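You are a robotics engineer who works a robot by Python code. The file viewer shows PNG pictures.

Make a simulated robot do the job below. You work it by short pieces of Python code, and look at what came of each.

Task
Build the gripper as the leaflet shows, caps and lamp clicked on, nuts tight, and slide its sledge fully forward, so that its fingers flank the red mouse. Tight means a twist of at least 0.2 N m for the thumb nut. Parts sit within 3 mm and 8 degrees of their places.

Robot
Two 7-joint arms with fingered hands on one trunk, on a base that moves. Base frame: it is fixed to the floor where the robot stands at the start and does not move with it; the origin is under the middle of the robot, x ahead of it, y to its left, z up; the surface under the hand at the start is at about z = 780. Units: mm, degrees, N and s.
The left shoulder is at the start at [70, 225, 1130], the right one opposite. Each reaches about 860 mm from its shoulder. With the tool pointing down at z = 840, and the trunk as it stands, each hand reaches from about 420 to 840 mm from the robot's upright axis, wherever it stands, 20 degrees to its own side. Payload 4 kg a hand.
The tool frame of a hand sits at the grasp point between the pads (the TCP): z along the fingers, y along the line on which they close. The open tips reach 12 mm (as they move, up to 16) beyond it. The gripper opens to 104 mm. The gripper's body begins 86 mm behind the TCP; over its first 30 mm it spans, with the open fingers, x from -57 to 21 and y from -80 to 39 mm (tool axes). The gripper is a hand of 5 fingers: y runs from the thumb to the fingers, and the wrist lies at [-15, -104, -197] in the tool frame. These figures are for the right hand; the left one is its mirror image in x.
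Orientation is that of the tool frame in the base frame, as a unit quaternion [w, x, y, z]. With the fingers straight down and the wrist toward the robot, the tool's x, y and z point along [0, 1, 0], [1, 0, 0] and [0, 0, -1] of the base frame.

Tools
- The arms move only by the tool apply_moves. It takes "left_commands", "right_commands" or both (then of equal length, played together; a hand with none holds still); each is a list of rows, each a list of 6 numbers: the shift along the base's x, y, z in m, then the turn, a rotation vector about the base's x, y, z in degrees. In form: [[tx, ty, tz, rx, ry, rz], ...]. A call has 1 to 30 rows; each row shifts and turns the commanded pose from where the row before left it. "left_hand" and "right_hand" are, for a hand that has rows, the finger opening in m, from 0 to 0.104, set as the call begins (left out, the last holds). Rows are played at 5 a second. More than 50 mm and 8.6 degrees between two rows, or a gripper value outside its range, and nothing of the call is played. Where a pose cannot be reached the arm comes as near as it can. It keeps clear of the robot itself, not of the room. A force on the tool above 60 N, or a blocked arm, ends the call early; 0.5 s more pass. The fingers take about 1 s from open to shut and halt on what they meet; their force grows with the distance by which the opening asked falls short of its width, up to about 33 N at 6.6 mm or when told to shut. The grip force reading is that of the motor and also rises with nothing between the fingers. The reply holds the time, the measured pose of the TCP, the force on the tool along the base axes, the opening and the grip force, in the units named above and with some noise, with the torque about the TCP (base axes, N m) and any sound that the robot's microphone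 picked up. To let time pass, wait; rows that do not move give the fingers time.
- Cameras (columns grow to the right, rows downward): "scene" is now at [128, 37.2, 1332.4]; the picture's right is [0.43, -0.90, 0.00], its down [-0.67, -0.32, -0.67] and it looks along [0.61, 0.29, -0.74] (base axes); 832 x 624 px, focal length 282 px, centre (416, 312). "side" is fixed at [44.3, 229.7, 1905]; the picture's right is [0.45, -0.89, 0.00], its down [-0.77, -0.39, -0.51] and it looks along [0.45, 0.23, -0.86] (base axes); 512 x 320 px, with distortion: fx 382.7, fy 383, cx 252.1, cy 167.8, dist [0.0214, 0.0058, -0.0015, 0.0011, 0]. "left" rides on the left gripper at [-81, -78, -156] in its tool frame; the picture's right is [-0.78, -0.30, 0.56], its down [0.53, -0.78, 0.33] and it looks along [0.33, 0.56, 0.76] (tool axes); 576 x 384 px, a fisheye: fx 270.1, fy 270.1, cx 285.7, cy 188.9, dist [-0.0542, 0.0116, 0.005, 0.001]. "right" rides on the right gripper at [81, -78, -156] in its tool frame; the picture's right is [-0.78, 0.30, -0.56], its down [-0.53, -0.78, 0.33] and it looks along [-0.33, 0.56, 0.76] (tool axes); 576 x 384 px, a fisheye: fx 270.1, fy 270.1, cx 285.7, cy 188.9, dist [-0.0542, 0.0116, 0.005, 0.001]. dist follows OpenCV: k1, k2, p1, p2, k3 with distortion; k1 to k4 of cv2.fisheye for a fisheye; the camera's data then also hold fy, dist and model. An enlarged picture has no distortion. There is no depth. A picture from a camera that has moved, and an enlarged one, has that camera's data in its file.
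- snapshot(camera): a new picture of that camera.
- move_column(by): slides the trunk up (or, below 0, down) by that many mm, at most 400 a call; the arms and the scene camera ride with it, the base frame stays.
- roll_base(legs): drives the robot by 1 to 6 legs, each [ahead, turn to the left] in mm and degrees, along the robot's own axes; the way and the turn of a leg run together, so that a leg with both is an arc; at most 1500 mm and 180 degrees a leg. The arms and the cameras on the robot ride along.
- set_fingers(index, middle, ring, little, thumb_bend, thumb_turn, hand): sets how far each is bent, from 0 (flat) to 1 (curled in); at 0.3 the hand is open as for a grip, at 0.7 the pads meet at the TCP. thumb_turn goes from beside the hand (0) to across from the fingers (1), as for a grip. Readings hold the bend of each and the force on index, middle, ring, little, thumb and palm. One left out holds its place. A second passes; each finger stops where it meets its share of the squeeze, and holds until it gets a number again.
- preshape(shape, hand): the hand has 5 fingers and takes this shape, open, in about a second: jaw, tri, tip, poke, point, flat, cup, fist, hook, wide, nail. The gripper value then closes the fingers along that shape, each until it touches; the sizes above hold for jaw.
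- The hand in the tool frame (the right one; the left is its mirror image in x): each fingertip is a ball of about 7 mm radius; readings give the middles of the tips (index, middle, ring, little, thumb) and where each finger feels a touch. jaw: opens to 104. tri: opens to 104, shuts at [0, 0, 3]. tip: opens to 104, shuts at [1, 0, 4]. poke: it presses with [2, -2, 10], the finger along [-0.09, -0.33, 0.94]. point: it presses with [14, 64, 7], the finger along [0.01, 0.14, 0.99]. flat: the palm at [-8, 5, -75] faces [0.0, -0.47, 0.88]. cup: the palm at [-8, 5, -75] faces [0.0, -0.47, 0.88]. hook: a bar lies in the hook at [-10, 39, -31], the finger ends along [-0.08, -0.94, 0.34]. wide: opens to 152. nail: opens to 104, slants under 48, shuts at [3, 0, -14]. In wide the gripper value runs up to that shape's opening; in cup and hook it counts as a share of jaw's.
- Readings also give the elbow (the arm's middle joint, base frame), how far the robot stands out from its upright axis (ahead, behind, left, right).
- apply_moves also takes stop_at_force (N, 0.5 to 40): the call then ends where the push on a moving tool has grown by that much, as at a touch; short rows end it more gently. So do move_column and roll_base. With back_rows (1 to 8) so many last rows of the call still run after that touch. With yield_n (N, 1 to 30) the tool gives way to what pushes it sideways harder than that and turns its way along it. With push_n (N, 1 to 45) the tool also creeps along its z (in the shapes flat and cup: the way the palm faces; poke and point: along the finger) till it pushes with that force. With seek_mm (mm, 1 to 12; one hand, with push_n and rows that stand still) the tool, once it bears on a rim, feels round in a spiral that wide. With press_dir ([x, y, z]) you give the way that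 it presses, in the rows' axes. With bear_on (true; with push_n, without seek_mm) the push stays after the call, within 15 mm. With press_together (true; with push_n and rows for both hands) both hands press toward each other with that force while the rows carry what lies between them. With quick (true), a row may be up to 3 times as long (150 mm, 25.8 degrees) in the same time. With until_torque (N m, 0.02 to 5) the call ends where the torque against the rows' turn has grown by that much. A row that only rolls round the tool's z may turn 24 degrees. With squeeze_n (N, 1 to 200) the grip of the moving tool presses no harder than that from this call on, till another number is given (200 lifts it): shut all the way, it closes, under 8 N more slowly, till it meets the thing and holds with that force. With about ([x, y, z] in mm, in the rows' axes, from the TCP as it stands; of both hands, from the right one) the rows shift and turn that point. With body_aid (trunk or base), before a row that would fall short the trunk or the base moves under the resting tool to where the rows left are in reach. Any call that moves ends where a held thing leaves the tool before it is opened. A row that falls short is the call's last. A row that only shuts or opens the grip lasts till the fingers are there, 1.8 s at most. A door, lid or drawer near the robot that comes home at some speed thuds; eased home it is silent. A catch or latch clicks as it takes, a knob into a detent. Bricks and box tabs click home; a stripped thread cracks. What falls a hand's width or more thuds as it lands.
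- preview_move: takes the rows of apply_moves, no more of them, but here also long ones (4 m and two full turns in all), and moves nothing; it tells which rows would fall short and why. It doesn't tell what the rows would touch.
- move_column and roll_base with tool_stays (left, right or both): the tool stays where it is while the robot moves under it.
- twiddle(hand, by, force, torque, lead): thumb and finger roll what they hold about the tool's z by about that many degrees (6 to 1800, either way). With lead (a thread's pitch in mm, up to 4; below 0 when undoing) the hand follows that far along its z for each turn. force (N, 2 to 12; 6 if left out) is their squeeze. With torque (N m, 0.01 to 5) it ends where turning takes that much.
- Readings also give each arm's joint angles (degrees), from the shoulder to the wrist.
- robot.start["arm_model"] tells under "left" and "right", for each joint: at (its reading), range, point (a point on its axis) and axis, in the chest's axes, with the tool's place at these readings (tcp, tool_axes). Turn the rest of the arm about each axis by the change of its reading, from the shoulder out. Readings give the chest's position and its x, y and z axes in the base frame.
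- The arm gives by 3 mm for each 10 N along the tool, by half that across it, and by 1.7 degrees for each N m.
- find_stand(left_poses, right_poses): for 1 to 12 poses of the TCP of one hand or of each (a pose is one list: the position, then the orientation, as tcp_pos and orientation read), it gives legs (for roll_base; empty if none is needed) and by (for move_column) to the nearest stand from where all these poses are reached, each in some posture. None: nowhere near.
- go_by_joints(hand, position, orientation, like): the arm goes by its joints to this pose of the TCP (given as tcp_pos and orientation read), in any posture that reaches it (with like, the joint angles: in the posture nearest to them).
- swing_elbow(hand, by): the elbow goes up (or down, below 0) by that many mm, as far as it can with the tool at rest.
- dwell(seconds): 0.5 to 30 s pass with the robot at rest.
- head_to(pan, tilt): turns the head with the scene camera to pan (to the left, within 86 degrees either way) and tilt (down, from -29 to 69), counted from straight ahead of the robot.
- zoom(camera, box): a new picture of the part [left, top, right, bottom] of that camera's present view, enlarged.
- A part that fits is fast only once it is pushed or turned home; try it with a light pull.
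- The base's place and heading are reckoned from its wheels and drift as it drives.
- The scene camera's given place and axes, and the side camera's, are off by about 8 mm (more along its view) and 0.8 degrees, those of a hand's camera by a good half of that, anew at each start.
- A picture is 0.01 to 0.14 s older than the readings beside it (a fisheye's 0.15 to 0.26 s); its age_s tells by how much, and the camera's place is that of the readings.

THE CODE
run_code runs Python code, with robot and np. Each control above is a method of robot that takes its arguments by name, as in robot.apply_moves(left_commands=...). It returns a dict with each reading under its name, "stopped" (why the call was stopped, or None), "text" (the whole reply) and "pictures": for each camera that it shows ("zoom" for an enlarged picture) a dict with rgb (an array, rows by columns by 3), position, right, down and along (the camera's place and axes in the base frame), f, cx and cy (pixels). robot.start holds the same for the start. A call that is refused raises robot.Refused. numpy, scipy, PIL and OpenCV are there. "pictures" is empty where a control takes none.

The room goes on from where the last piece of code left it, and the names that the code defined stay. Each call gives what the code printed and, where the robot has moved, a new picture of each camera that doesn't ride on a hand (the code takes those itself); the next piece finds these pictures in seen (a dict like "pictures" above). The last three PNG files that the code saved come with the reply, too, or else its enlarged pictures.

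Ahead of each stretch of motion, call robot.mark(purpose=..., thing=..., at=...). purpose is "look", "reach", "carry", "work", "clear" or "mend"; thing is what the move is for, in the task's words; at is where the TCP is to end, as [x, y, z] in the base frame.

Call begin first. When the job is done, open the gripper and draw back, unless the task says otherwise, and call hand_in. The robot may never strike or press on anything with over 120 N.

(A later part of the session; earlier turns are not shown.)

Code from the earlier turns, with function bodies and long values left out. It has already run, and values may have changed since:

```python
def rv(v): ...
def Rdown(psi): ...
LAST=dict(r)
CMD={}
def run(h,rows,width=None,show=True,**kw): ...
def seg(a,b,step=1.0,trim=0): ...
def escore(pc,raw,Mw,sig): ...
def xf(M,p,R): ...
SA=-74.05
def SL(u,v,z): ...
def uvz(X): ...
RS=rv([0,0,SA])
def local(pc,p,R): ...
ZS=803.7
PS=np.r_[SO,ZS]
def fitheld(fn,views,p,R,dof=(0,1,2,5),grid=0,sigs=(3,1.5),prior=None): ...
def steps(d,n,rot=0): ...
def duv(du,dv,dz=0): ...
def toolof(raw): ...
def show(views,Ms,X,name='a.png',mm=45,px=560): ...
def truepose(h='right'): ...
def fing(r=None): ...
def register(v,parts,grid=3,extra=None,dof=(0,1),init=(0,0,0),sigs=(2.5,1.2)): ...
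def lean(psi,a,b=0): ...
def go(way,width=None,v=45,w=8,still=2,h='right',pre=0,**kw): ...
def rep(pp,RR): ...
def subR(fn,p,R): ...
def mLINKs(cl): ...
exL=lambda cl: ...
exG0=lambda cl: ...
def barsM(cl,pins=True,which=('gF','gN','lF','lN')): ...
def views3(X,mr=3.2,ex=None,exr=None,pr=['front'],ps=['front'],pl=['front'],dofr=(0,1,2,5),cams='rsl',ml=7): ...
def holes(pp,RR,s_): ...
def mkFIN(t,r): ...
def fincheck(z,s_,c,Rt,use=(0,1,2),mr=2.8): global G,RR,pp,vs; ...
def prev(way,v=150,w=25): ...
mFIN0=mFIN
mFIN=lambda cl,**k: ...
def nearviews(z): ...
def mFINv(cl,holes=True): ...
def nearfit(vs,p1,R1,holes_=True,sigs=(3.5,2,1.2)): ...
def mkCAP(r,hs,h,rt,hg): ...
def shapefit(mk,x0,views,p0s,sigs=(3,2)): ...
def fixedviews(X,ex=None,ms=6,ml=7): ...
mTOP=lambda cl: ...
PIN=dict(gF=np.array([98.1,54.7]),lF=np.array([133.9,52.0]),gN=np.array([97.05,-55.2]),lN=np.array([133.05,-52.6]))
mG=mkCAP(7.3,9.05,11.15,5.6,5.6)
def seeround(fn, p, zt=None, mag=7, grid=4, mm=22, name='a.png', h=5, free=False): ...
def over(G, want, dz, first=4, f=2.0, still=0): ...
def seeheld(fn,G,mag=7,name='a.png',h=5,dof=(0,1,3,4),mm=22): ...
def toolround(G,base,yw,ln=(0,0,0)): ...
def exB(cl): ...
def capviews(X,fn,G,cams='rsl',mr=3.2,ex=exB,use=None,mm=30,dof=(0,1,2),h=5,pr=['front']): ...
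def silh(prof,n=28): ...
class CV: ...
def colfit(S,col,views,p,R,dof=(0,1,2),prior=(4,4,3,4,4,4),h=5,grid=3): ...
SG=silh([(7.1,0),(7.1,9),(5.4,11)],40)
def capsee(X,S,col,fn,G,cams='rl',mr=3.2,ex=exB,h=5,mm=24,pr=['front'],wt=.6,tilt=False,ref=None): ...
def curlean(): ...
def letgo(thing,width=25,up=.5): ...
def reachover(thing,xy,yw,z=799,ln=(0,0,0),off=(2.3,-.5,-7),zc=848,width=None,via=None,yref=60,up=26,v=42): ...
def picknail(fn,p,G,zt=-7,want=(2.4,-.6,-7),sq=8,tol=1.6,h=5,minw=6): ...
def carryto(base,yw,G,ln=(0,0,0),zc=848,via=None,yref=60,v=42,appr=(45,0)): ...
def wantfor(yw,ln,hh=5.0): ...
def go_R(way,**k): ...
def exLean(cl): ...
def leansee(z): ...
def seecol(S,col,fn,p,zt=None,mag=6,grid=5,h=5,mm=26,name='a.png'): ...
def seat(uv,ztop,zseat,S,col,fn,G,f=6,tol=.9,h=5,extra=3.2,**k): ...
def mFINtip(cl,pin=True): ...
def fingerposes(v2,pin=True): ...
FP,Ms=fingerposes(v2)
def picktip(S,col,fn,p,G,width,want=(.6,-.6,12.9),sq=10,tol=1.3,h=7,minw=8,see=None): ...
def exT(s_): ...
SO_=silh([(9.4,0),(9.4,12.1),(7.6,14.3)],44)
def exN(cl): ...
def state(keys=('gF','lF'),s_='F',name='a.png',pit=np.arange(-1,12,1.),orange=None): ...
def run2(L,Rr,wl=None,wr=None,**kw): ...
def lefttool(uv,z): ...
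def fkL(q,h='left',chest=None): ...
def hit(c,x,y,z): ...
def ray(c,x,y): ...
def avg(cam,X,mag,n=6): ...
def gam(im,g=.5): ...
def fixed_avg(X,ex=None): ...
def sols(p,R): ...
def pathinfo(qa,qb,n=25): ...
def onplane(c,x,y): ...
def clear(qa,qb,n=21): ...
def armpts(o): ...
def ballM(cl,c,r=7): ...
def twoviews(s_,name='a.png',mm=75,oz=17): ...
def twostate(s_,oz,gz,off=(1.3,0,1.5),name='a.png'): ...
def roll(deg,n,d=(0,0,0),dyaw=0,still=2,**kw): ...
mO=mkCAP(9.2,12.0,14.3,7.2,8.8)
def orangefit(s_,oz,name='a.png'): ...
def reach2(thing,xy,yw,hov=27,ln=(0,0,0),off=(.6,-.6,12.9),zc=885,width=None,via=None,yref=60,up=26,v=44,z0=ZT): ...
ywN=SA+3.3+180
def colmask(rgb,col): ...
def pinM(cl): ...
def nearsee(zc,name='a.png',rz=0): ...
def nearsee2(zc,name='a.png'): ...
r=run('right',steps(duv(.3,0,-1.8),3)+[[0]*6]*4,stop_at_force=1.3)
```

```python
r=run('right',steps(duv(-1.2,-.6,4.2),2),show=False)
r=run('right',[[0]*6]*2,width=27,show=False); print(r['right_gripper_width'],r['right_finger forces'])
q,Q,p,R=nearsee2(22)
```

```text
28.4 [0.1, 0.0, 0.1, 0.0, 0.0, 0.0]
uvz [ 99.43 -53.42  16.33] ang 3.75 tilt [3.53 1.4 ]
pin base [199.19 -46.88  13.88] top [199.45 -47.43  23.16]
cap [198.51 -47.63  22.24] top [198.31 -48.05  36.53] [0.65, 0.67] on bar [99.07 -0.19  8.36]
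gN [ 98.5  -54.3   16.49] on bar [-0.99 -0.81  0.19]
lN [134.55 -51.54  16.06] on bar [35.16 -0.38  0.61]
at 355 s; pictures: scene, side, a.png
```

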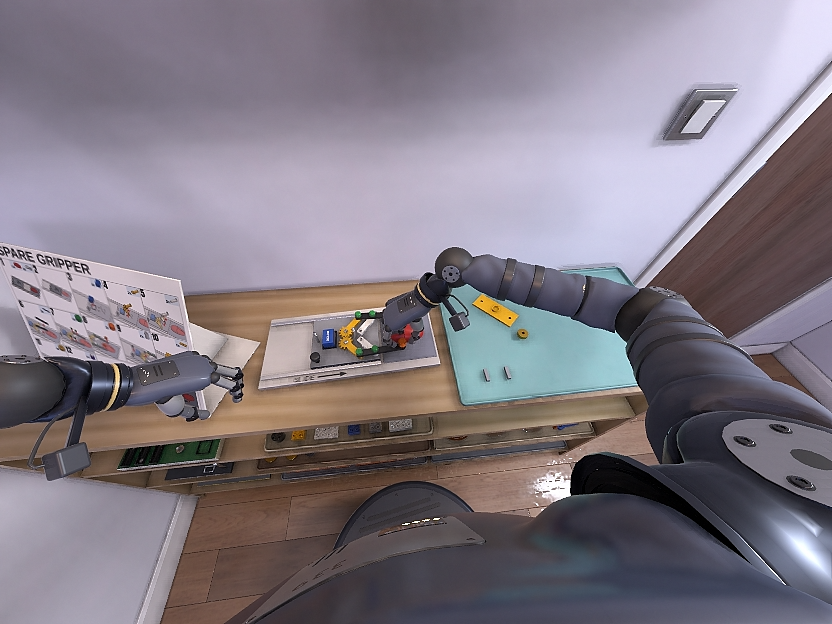

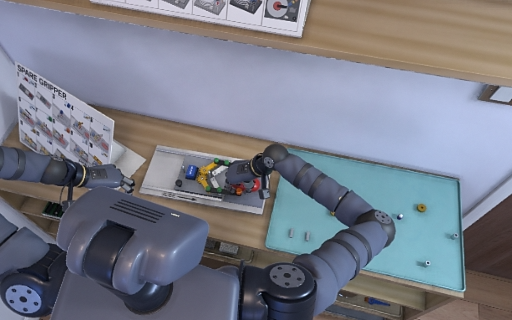

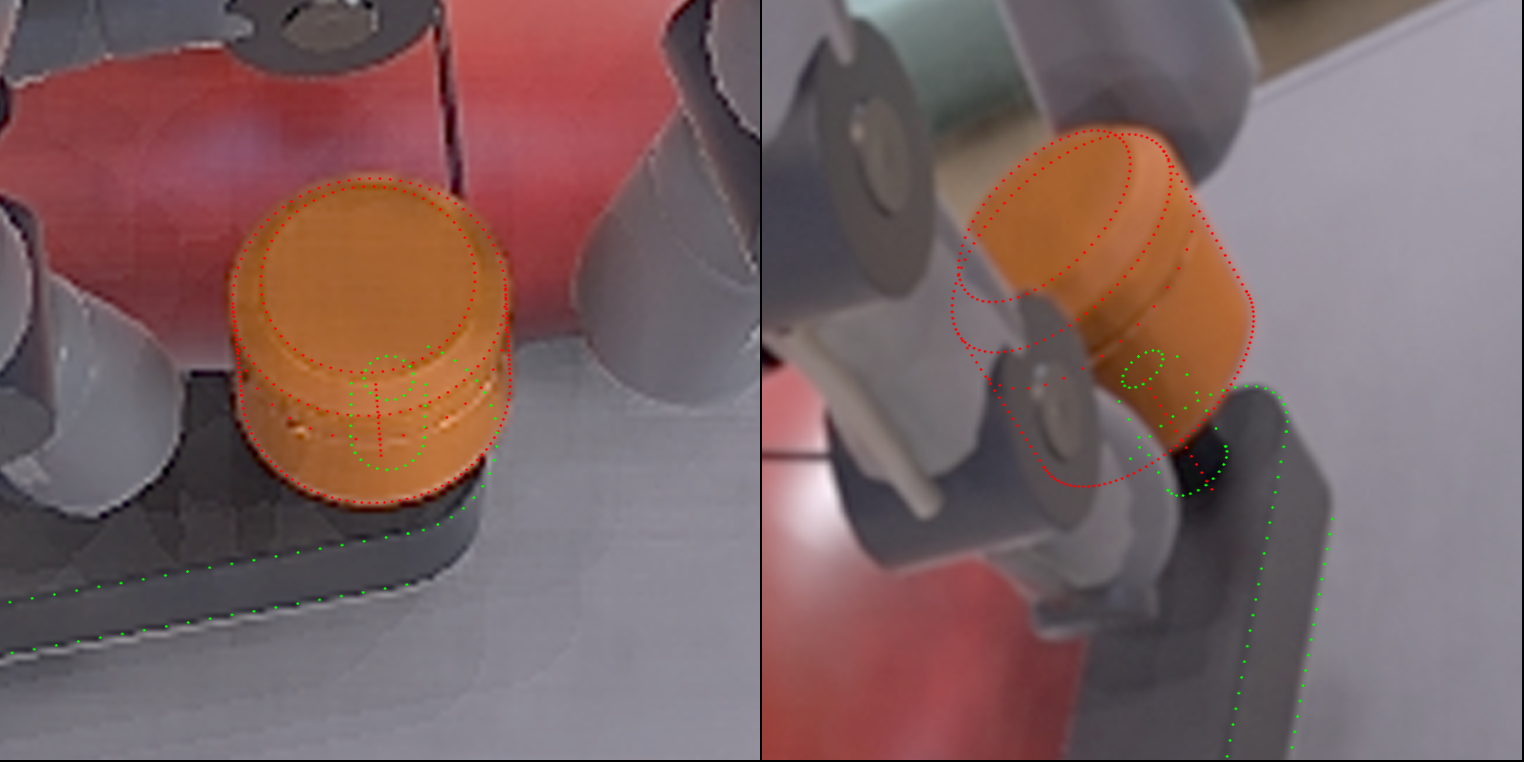

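```python
p0=CMD['right'][0]; print('cmd uv',uvz(p0),'true',uvz(truepose()[0]))
yw=SA+3.8+180; ln=lean(yw,0,7.8); Rt=rv(ln)@Rdown(yw); IT=np.array([0.,45.6,3.8])
tg=SL(102.6,-53.2,ZS+1.7+27.1+1.3+7+8)-Rt@IT
robot.mark(purpose='work',thing='second orange cap, pressed on while the rear green cap is held down',at=[float(x) for x in tg-[0,0,12]])
r=go([(p0+[0,0,22],ywN,ln*.35),((p0*.55+tg*.45)*[1,1,0]+[0,0,tg[2]+11],yw,ln*.9),(tg,yw,ln)],width=77,v=16,w=3,still=3); fing()
def tipsee(s_,oz,name='a.png'):
    sg=1 if s_=='F' else -1; X=SL(150,35*sg,ZS+22); exF=lambda cl:(lambda M:M[M[:,1]*sg<22])(exB(cl))
    v2=[register(avg('scene',X,6,2),['front'],extra=exF,init=(1.15,-.1,1.55),grid=.5),register(avg('left',X,6,2),['front'],extra=exF,init=(-1.4,.8,3.75),grid=1.5)]
    vr=register(avg('right',SL(140,25*sg,ZS+20),2.3,2),['front'],extra=exB,dof=(0,1,5),init=(0,1,1.7),grid=3.5); print('reg right',vr[3:])
    vs=[vr]+v2; tq,tR=toolof(vr[1]); T=np.array(LAST['right_fingertips'])[[0,4]]
    W=np.array([PS+rv([0,0,-vr[4]])@(tq+tR@t-PS-vr[3]) for t in T]); print('index',uvz(W[0])-[0,0,ZS+7],'thumb',uvz(W[1])-[0,0,ZS+7],'(ball bottoms)')
    g,Qg,c=colfit(SG,'green',v2,SL(*PIN['g'+s_],ZS+16.2),np.eye(3),dof=(0,1,2),grid=1.5); print('gear cap',uvz(g)-[0,0,ZS],c)
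    q,Q,c=colfit(SO_,'orange',v2,SL(198.3,47.5*sg,ZS+oz),np.eye(3),dof=(0,1,2,3,4),prior=(5,5,6,6,6,6),h=7,grid=2); print('orange',uvz(q)-[0,0,ZS],'top',uvz(q+14.3*Q[:,2])-[0,0,ZS],c)
    Ms=[np.vstack([ballM(v[0]['position'],W[0]),ballM(v[0]['position'],W[1]),xf(mO(local(v[0],q,Q)),q,Q),xf(mG(local(v[0],g,Qg)),g,Qg)]) for v in vs]
    vs=[(v[0],dict(v[1],rgb=gam(v[1]['rgb'],.7)),v[2]) for v in vs]
    show(vs[1:],Ms[1:],SL(148,50*sg,ZS+27),mm=68,px=960,name=name); show(vs[:1],Ms[:1],SL(152,50*sg,ZS+27),mm=75,px=800,name='b.png'); return W,g,q,Q
_=tipsee('N',22)
```

```text
cmd uv [197.84 -47.96 837.8 ] true [196.22 -49.52 837.08]
rows 9 wall 174
t=357.4 stop=None p=[489.3 571.1 859.4] yaw=110.00 tilt=[-7.48 -2.48] F=[0.1, -0.3, -0.4] T=[-0.01, 0.01, 0.0] w=76.3 g=0.0 ff=[0.1, 0.0, 0.0, 0.1, 0.1, 0.1]
   q=[61.5, 33.0, -74.8, 100.6, 79.0, -66.4, -25.8] chest z=1193.4
   >> right joints allow a turn about the tool's z of: [170.0, -160.0]
   cmd-meas [-0.14 -0.44 -0.65]
   tips [[0.8, 46.1, 4.6], [-9.3, -3.0, -47.1], [-24.9, -6.7, -56.1], [-36.1, -7.7, -63.1], [0.1, -46.6, 3.5]] 
   touch None [0.1, 0.0, 0.0, 0.1, 0.1, 0.1] [0.4, 0.93, 0.95, 0.96, 0.4, 0.99]
reg right (array([-1.69,  1.2 ,  1.2 ]), np.float64(0.5304647244008294))
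index [102.36 -54.39  36.95] thumb [193.86 -48.5   50.71] (ball bottoms)
gear cap [ 98.46 -54.11  16.17] [1.42, 0.57]
orange [198.91 -47.54  21.9 ] top [198.3  -47.37  36.18] [1.28, 0.63]
at 357 s; pictures: scene, side, a.png, b.png
```

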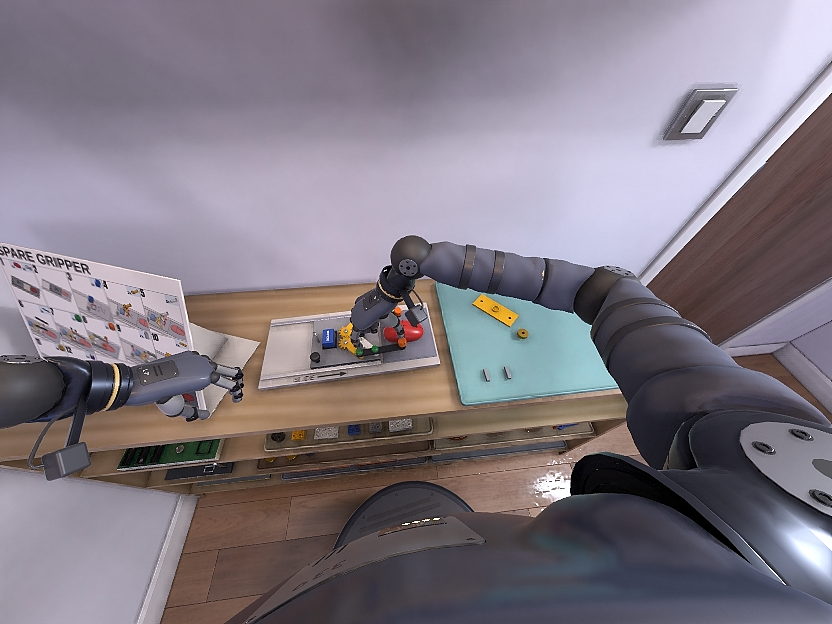

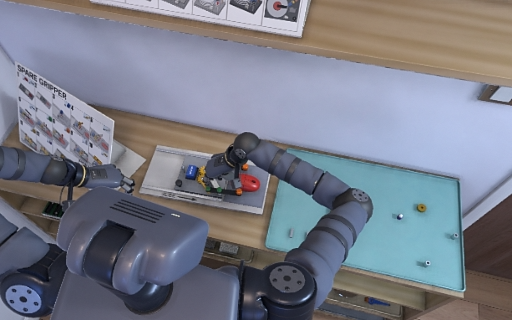

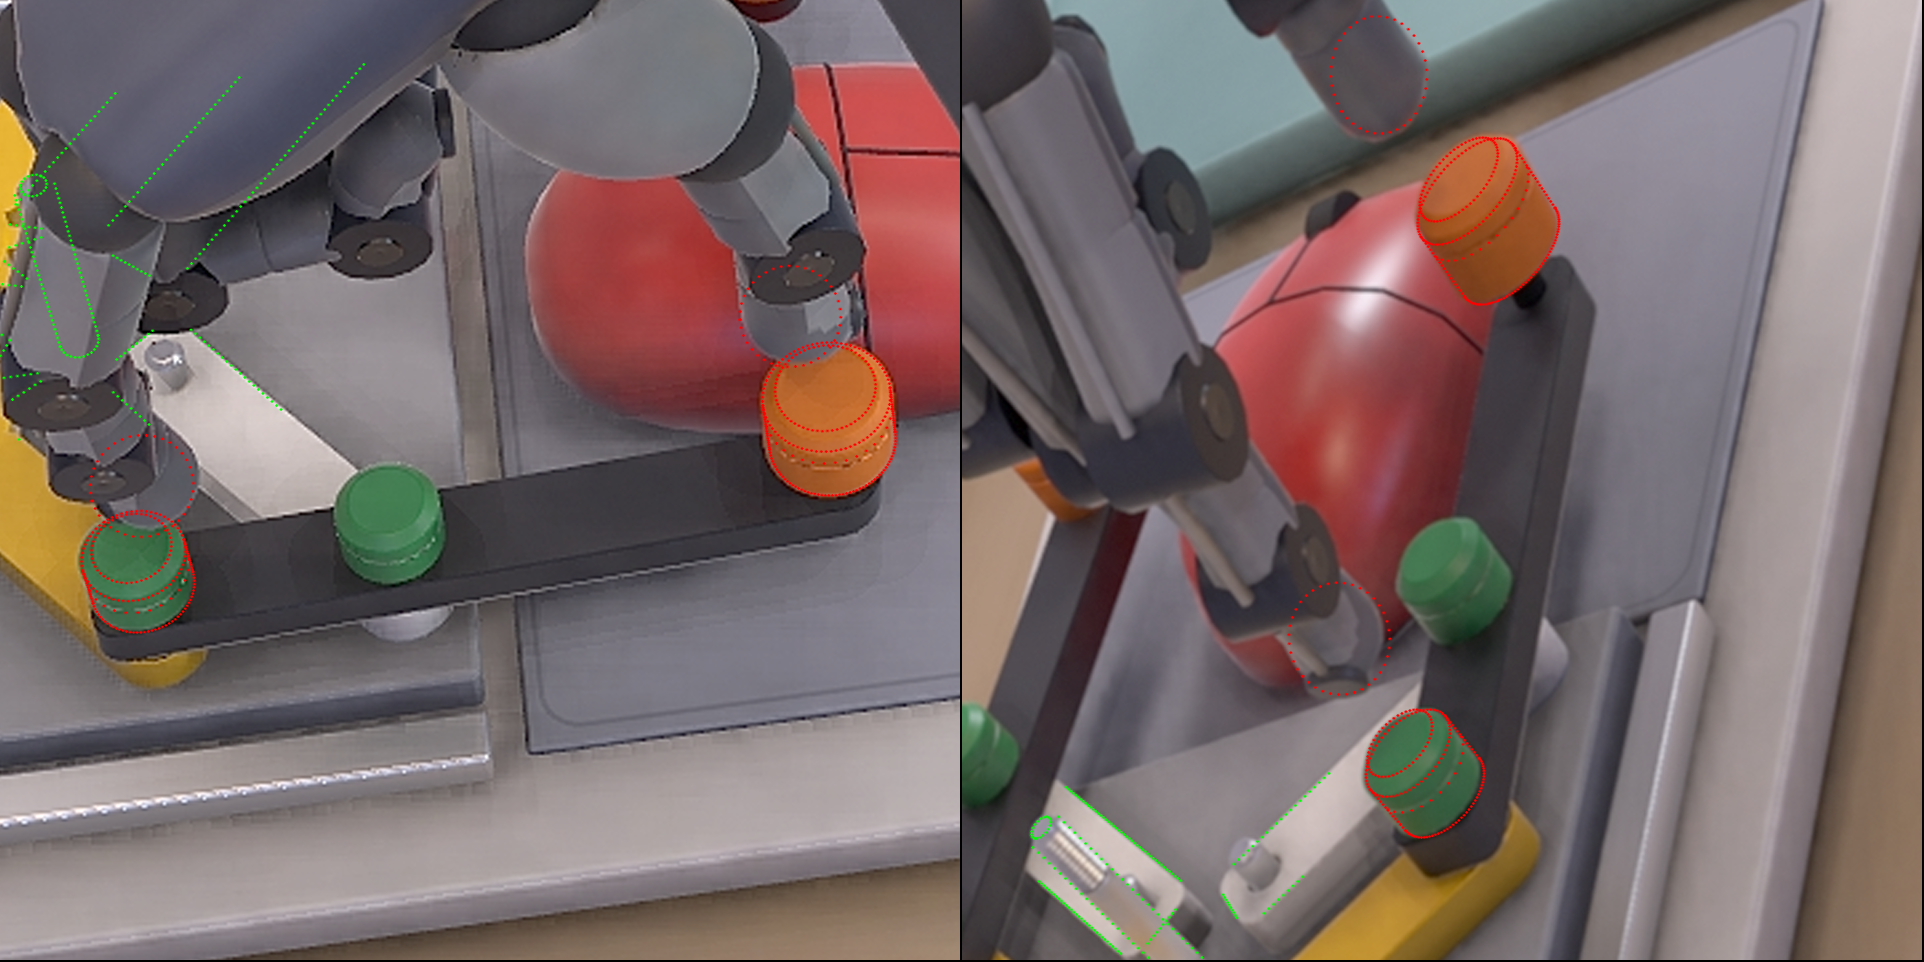

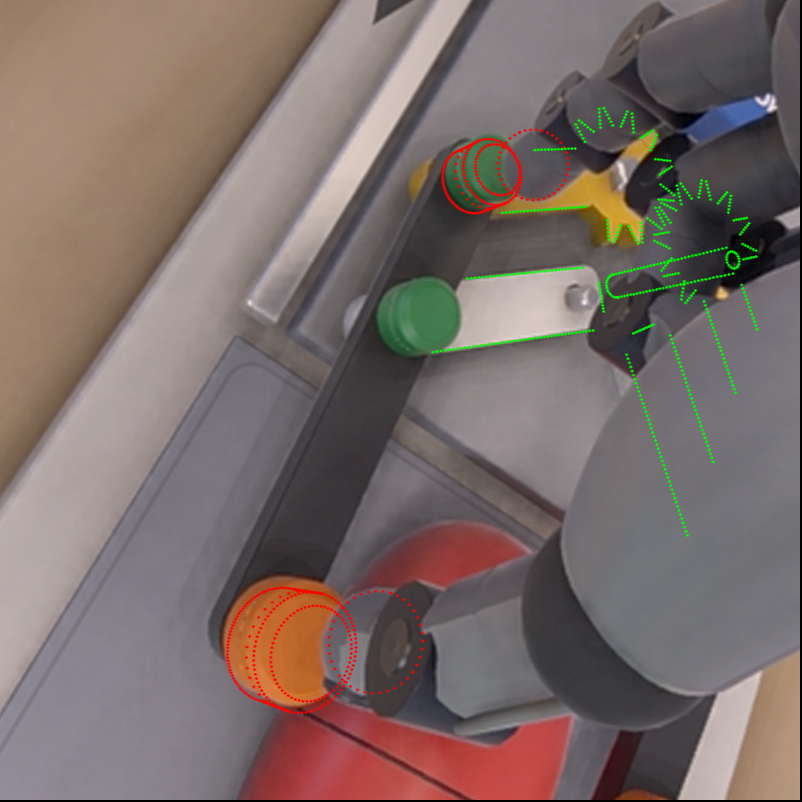

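```python
r=run('right',steps(duv(.2,1.0,-7),2)+steps(duv(0,0,-9),5)+[[0]*6]); fing()
if 7<r['right_finger forces'][0]<16 and r['right_finger forces'][4]<2:
    r=roll(2.6,5,d=duv(0,0,-1),still=1)
_=tipsee('N',19)
```

```text
t=359.4 stop=None p=[490.4 571.6 849.3] yaw=110.07 tilt=[-6.33 -2.4 ] F=[-1.0, -1.6, 10.6] T=[0.4, 0.22, 0.04] w=75.8 g=0.0 ff=[10.7, 0.1, 0.0, 0.0, 0.0, 0.0]
   q=[59.9, 33.1, -74.8, 99.6, 78.7, -64.6, -27.6] chest z=1192.9
   >> right joints allow a turn about the tool's z of: [110.0, -160.0]
   cmd-meas [-0.23 -0.85 -6.55]
   tips [[-0.6, 44.2, 4.3], [-9.3, -3.0, -47.1], [-24.9, -6.7, -56.1], [-36.1, -7.7, -63.1], [0.1, -46.6, 3.5]] 
   touch [[2.7, 49.7, 11.1], None, None, None, None] [10.7, 0.1, 0.0, 0.0, 0.0, 0.0] [0.41, 0.93, 0.95, 0.96, 0.4, 0.99]
t=360.9 stop=None p=[489.5 569.9 847.4] yaw=109.94 tilt=[-3.93 -1.5 ] F=[-0.6, -3.8, 14.6] T=[0.29, 0.19, 0.08] w=76.5 g=0.0 ff=[11.0, 0.0, 0.1, 0.0, 2.9, 0.0]
   q=[58.5, 34.5, -73.8, 100.0, 79.9, -62.5, -29.6] chest z=1192.9
   >> right joints allow a turn about the tool's z of: [110.0, -160.0]
   cmd-meas [ 0.89  0.26 -7.95]
   tips [[0.1, 44.9, 4.5], [-9.3, -3.0, -47.1], [-24.9, -6.7, -56.1], [-36.1, -7.7, -63.1], [0.1, -46.6, 3.5]] 
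   touch [[3.1, 50.3, 10.8], None, None, None, [0.0, -48.8, 10.8]] [11.0, 0.0, 0.1, 0.0, 2.9, 0.0] [0.4, 0.93, 0.95, 0.96, 0.41, 0.99]
reg right (array([3.56, 6.26, 1.2 ]), np.float64(-0.8028071914467318))
index [108.32 -58.52  27.33] thumb [199.17 -50.77  35.05] (ball bottoms)
gear cap [ 97.95 -54.88  16.01] [1.59, 0.62]
orange [198.02 -47.    20.78] top [199.71 -47.84  34.95] [0.69, 0.67]
at 361 s; pictures: scene, side, a.png, b.png
```

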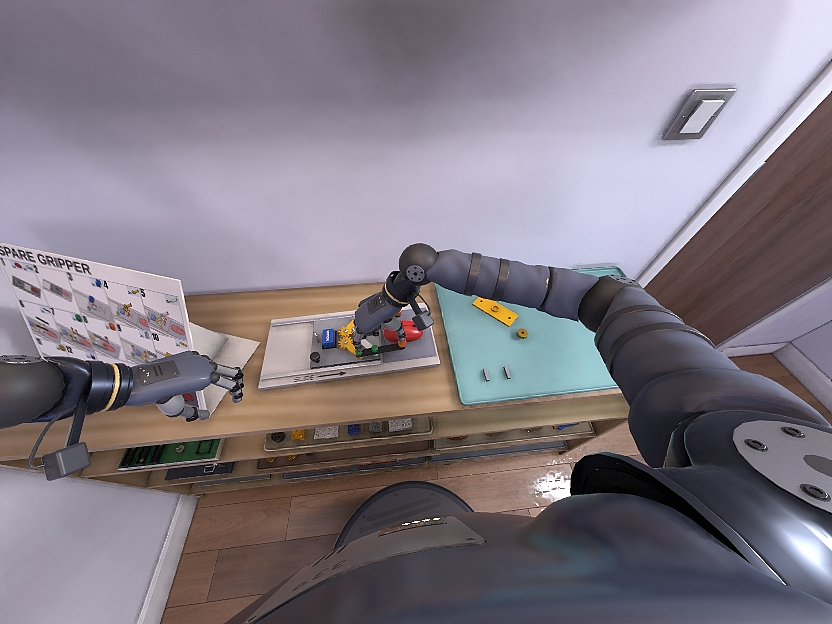

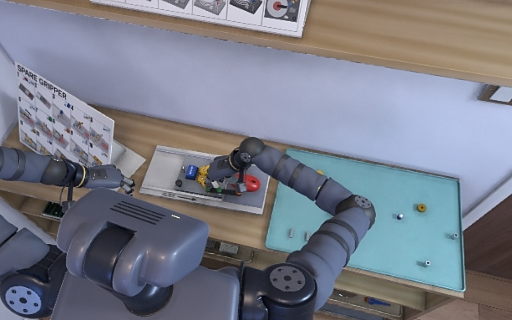

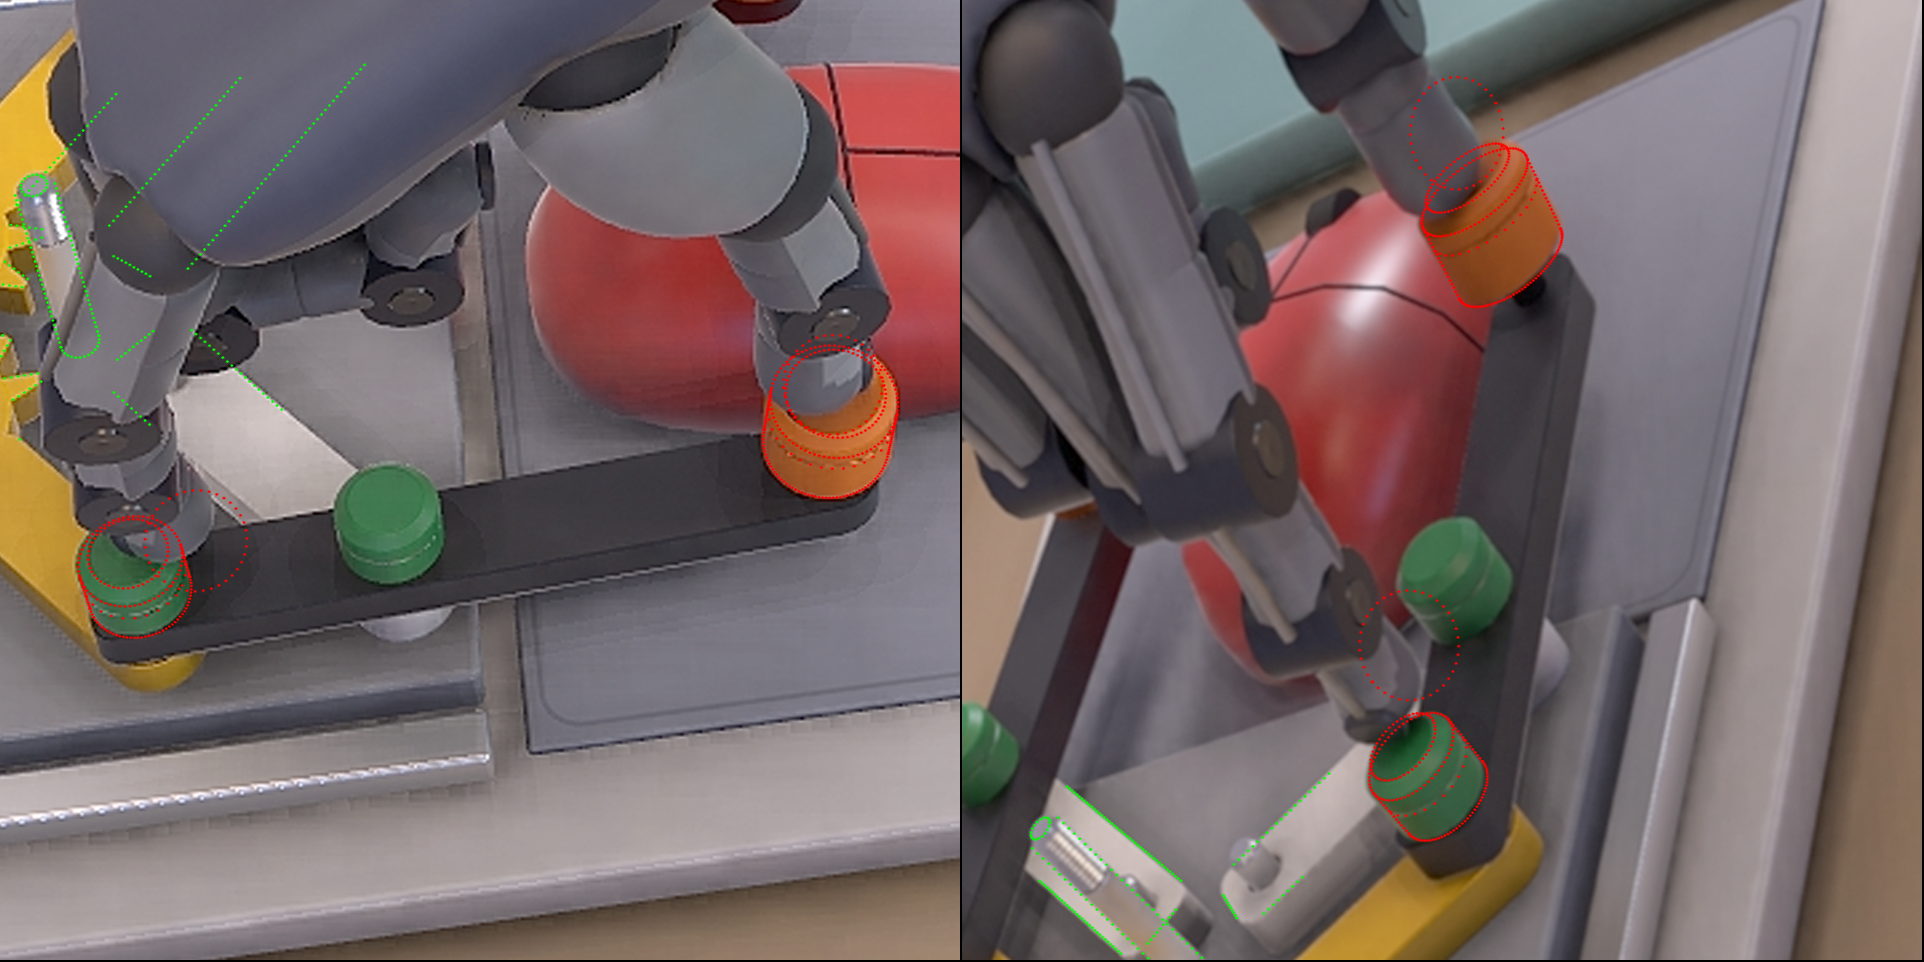

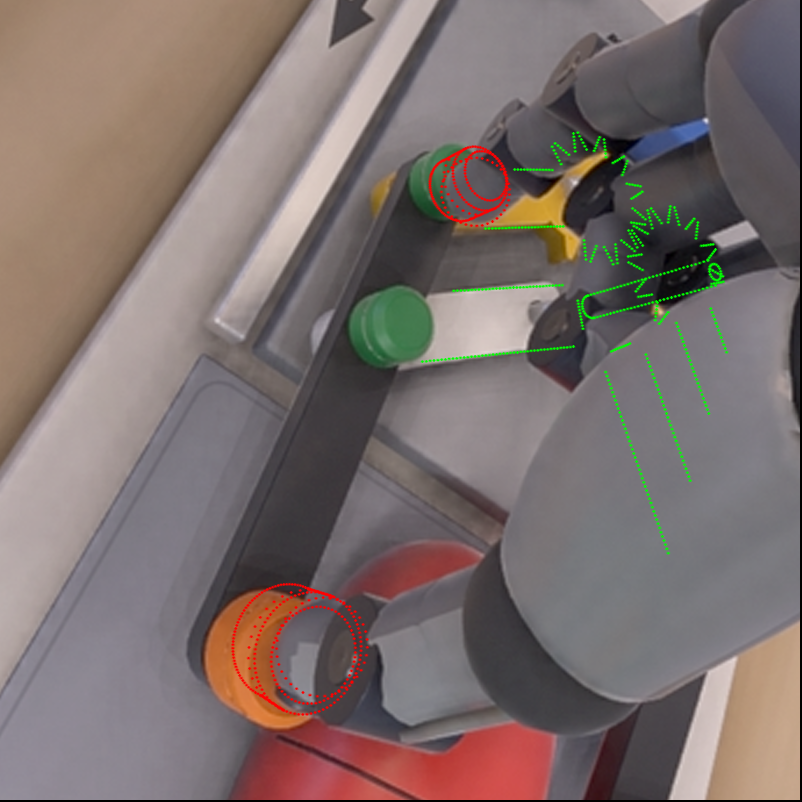

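```python
r=roll(1.8,5,d=duv(-.3,0,-.6),dyaw=.35,width=73,still=1)
_=orangefit('N',17.5)
```

```text
t=362.7 stop=None p=[488.7 574.3 846. ] yaw=110.05 tilt=[-2.7  -1.18] F=[0.1, 2.0, 14.8] T=[0.08, 0.04, -0.03] w=68.9 g=0.1 ff=[9.1, 0.0, 0.1, 0.0, 8.8, 0.1]
   q=[57.8, 34.7, -73.3, 99.8, 80.6, -61.4, -30.7] chest z=1194.3
   >> right joints allow a turn about the tool's z of: [110.0, -150.0]
   cmd-meas [ 2.02 -4.1  -8.76]
   tips [[0.0, 41.4, 3.9], [-8.7, -4.0, -48.0], [-24.0, -7.1, -54.8], [-36.4, -7.9, -61.9], [-0.1, -43.7, 3.4]] 
   touch [[2.7, 46.4, 10.3], None, None, None, [1.6, -47.5, 11.3]] [9.1, 0.0, 0.1, 0.0, 8.8, 0.1] [0.43, 0.93, 0.95, 0.96, 0.41, 1.0]
[array([1.54, 0.34, 1.55]), array([ 1.68, -1.77,  3.75])]
base [199.62 -47.1   16.09] top [203.17 -47.37  29.94]
at 363 s; pictures: scene, side, a.png
```

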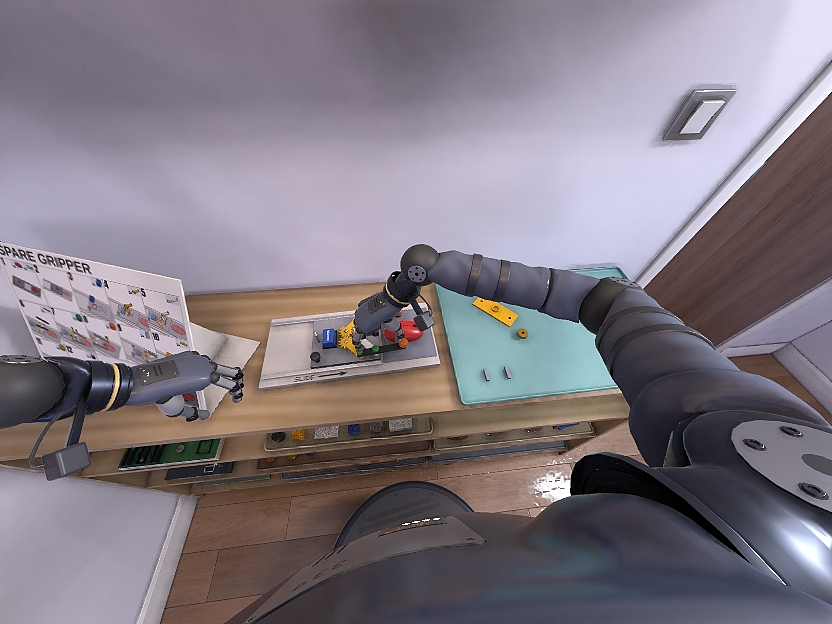

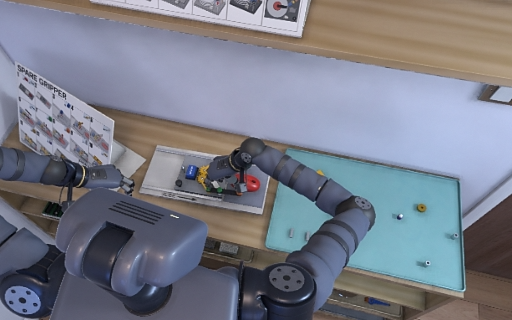

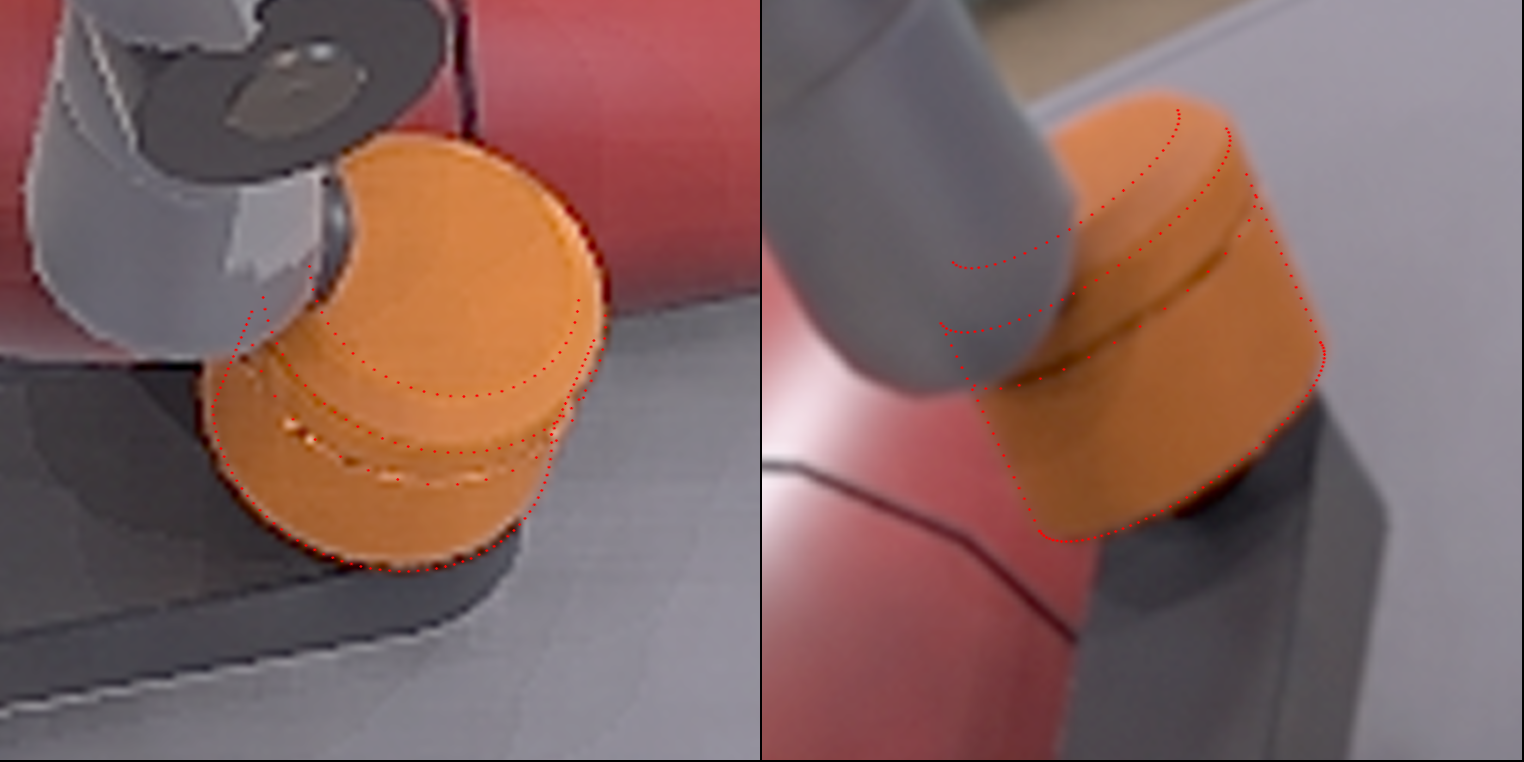

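```python
r=roll(-2.8,3,d=duv(0,0,1),still=1)
_=tipsee('N',18.5)
```

```text
t=364.0 stop=None p=[490.3 571.4 846.7] yaw=110.30 tilt=[-4.67 -1.88] F=[-1.4, -3.8, 13.2] T=[0.5, 0.27, 0.14] w=74.4 g=0.1 ff=[12.5, 0.1, 0.0, 0.0, 0.0, 0.1]
   q=[58.9, 33.9, -74.0, 99.8, 79.4, -63.3, -29.2] chest z=1195.8
   >> right joints allow a turn about the tool's z of: [110.0, -150.0]
   cmd-meas [ 0.22 -0.63 -5.96]
   tips [[-0.4, 45.4, 3.6], [-8.7, -4.0, -48.0], [-24.0, -7.1, -54.8], [-36.4, -7.9, -61.9], [-0.2, -45.3, 3.4]] 
   touch [[2.6, 50.0, 11.1], None, None, None, None] [12.5, 0.1, 0.0, 0.0, 0.0, 0.1] [0.4, 0.93, 0.95, 0.96, 0.42, 0.99]
reg right (array([3.75, 2.67, 2.7 ]), np.float64(-1.0590096988467366))
index [105.25 -55.33  26.37] thumb [195.2  -47.09  34.69] (ball bottoms)
gear cap [ 98.09 -54.93  15.66] [1.51, 0.68]
orange [198.18 -45.96  18.12] top [201.21 -46.3   32.09] [0.85, 0.59]
at 364 s; pictures: scene, side, a.png, b.png
```

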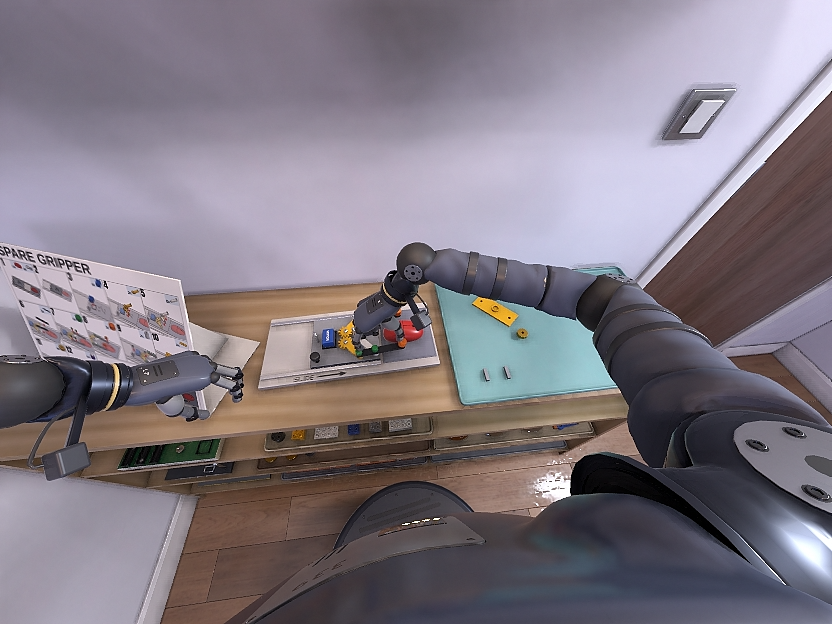

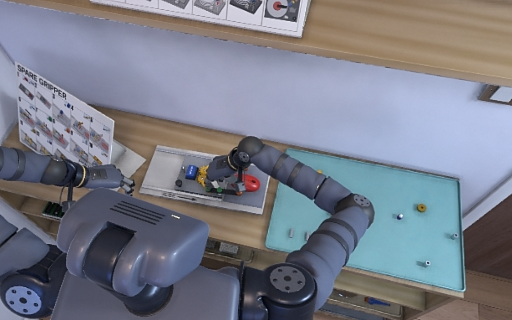

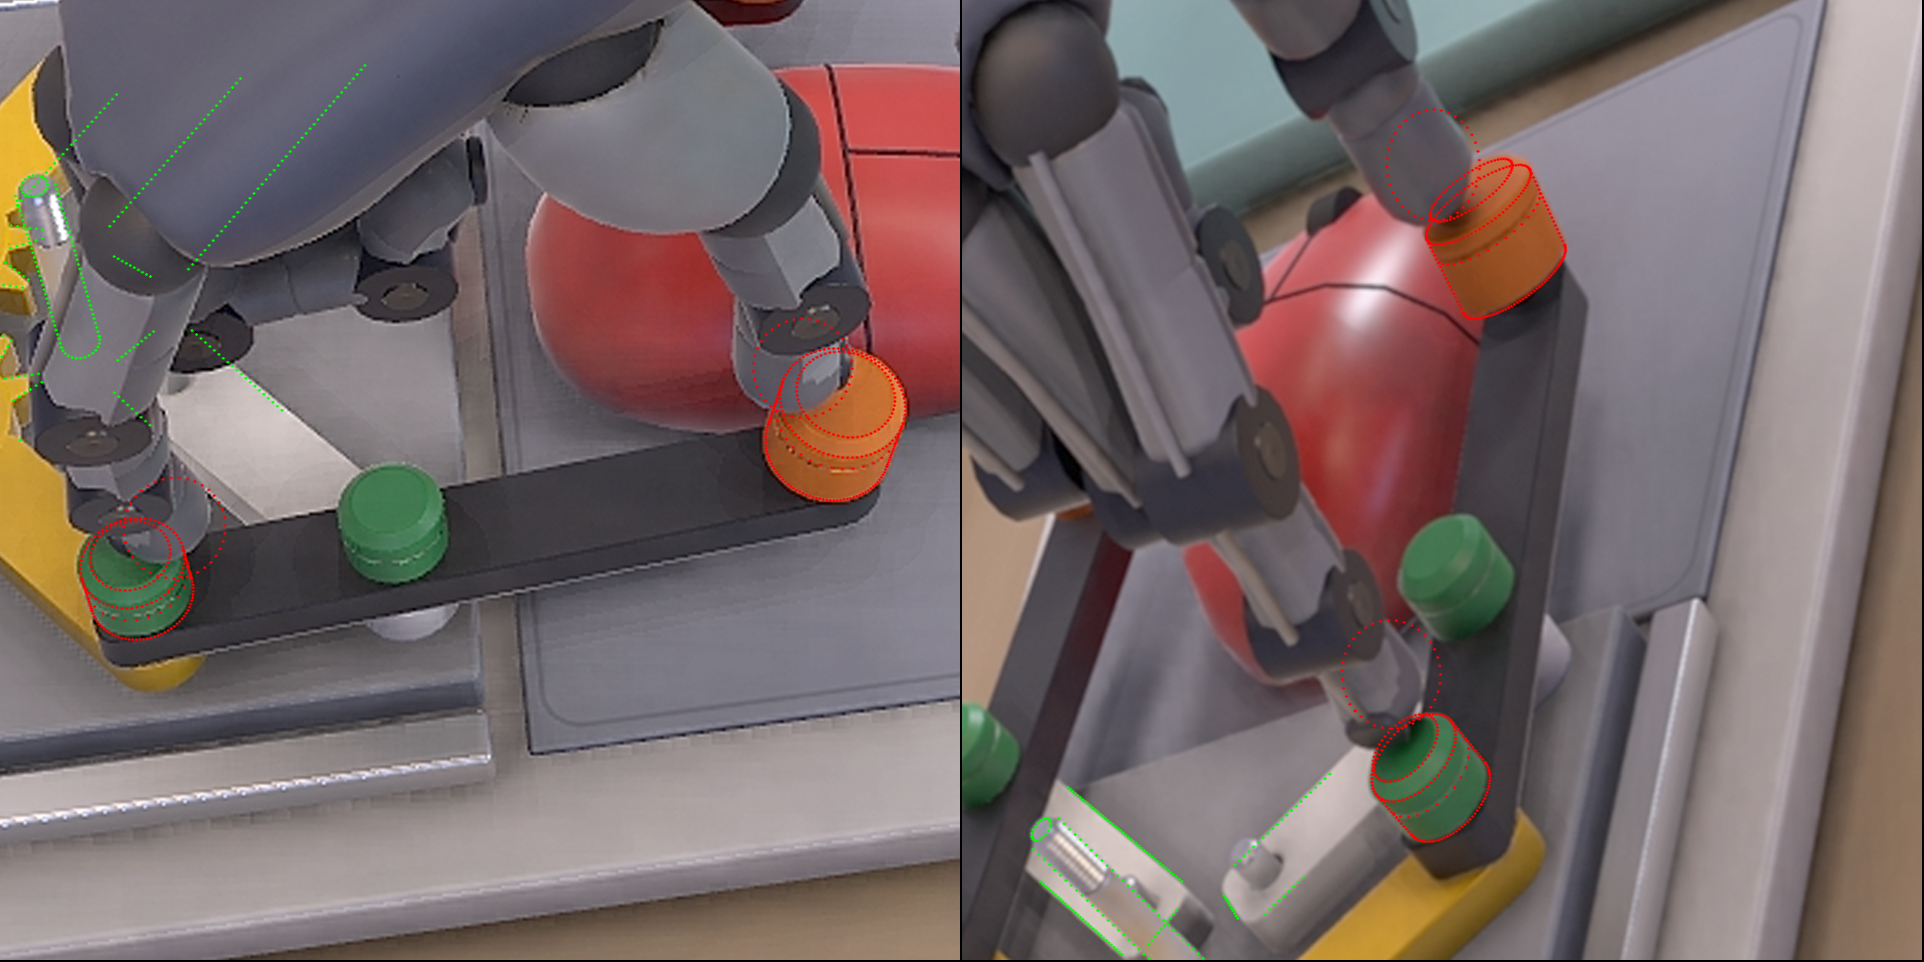

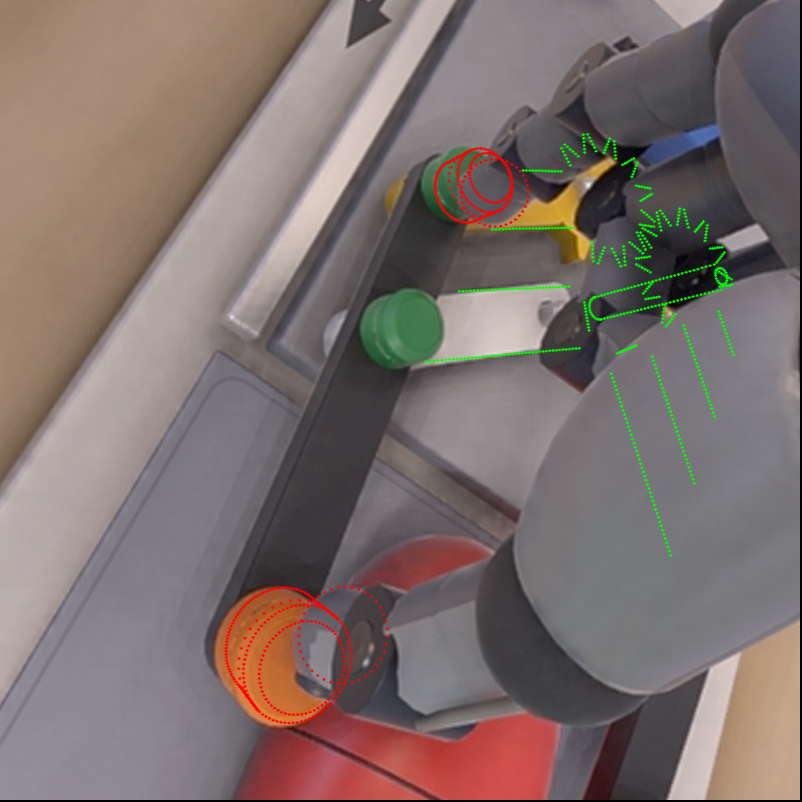

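```python
r=roll(3.0,6,d=duv(-.4,0,-1.2),dyaw=.2,still=2)
_=orangefit('N',15.5)
```

```text
t=366.0 stop=None p=[489.9 572.2 844.9] yaw=110.50 tilt=[-2.11 -1.2 ] F=[0.1, -0.7, 15.8] T=[0.15, 0.14, 0.02] w=76.0 g=0.1 ff=[10.3, 0.0, 0.0, 0.0, 5.8, 0.1]
   q=[57.5, 34.8, -73.1, 99.6, 80.8, -61.2, -31.7] chest z=1195.8
   >> right joints allow a turn about the tool's z of: [110.0, -150.0]
   cmd-meas [ 0.9  -1.59 -8.04]
   tips [[0.6, 43.2, 3.9], [-8.7, -4.0, -48.0], [-24.0, -7.1, -54.8], [-36.4, -7.9, -61.9], [-0.2, -44.2, 3.9]] 
   touch [[2.7, 47.5, 10.9], None, None, None, [0.5, -49.3, 11.1]] [10.3, 0.0, 0.0, 0.0, 5.8, 0.1] [0.42, 0.93, 0.95, 0.96, 0.4, 1.0]
[array([1.28, 0.19, 1.55]), array([0.9 , 0.59, 3.75])]
base [198.11 -46.78  16.49] top [199.06 -46.71  30.76]
at 366 s; pictures: scene, side, a.png
```

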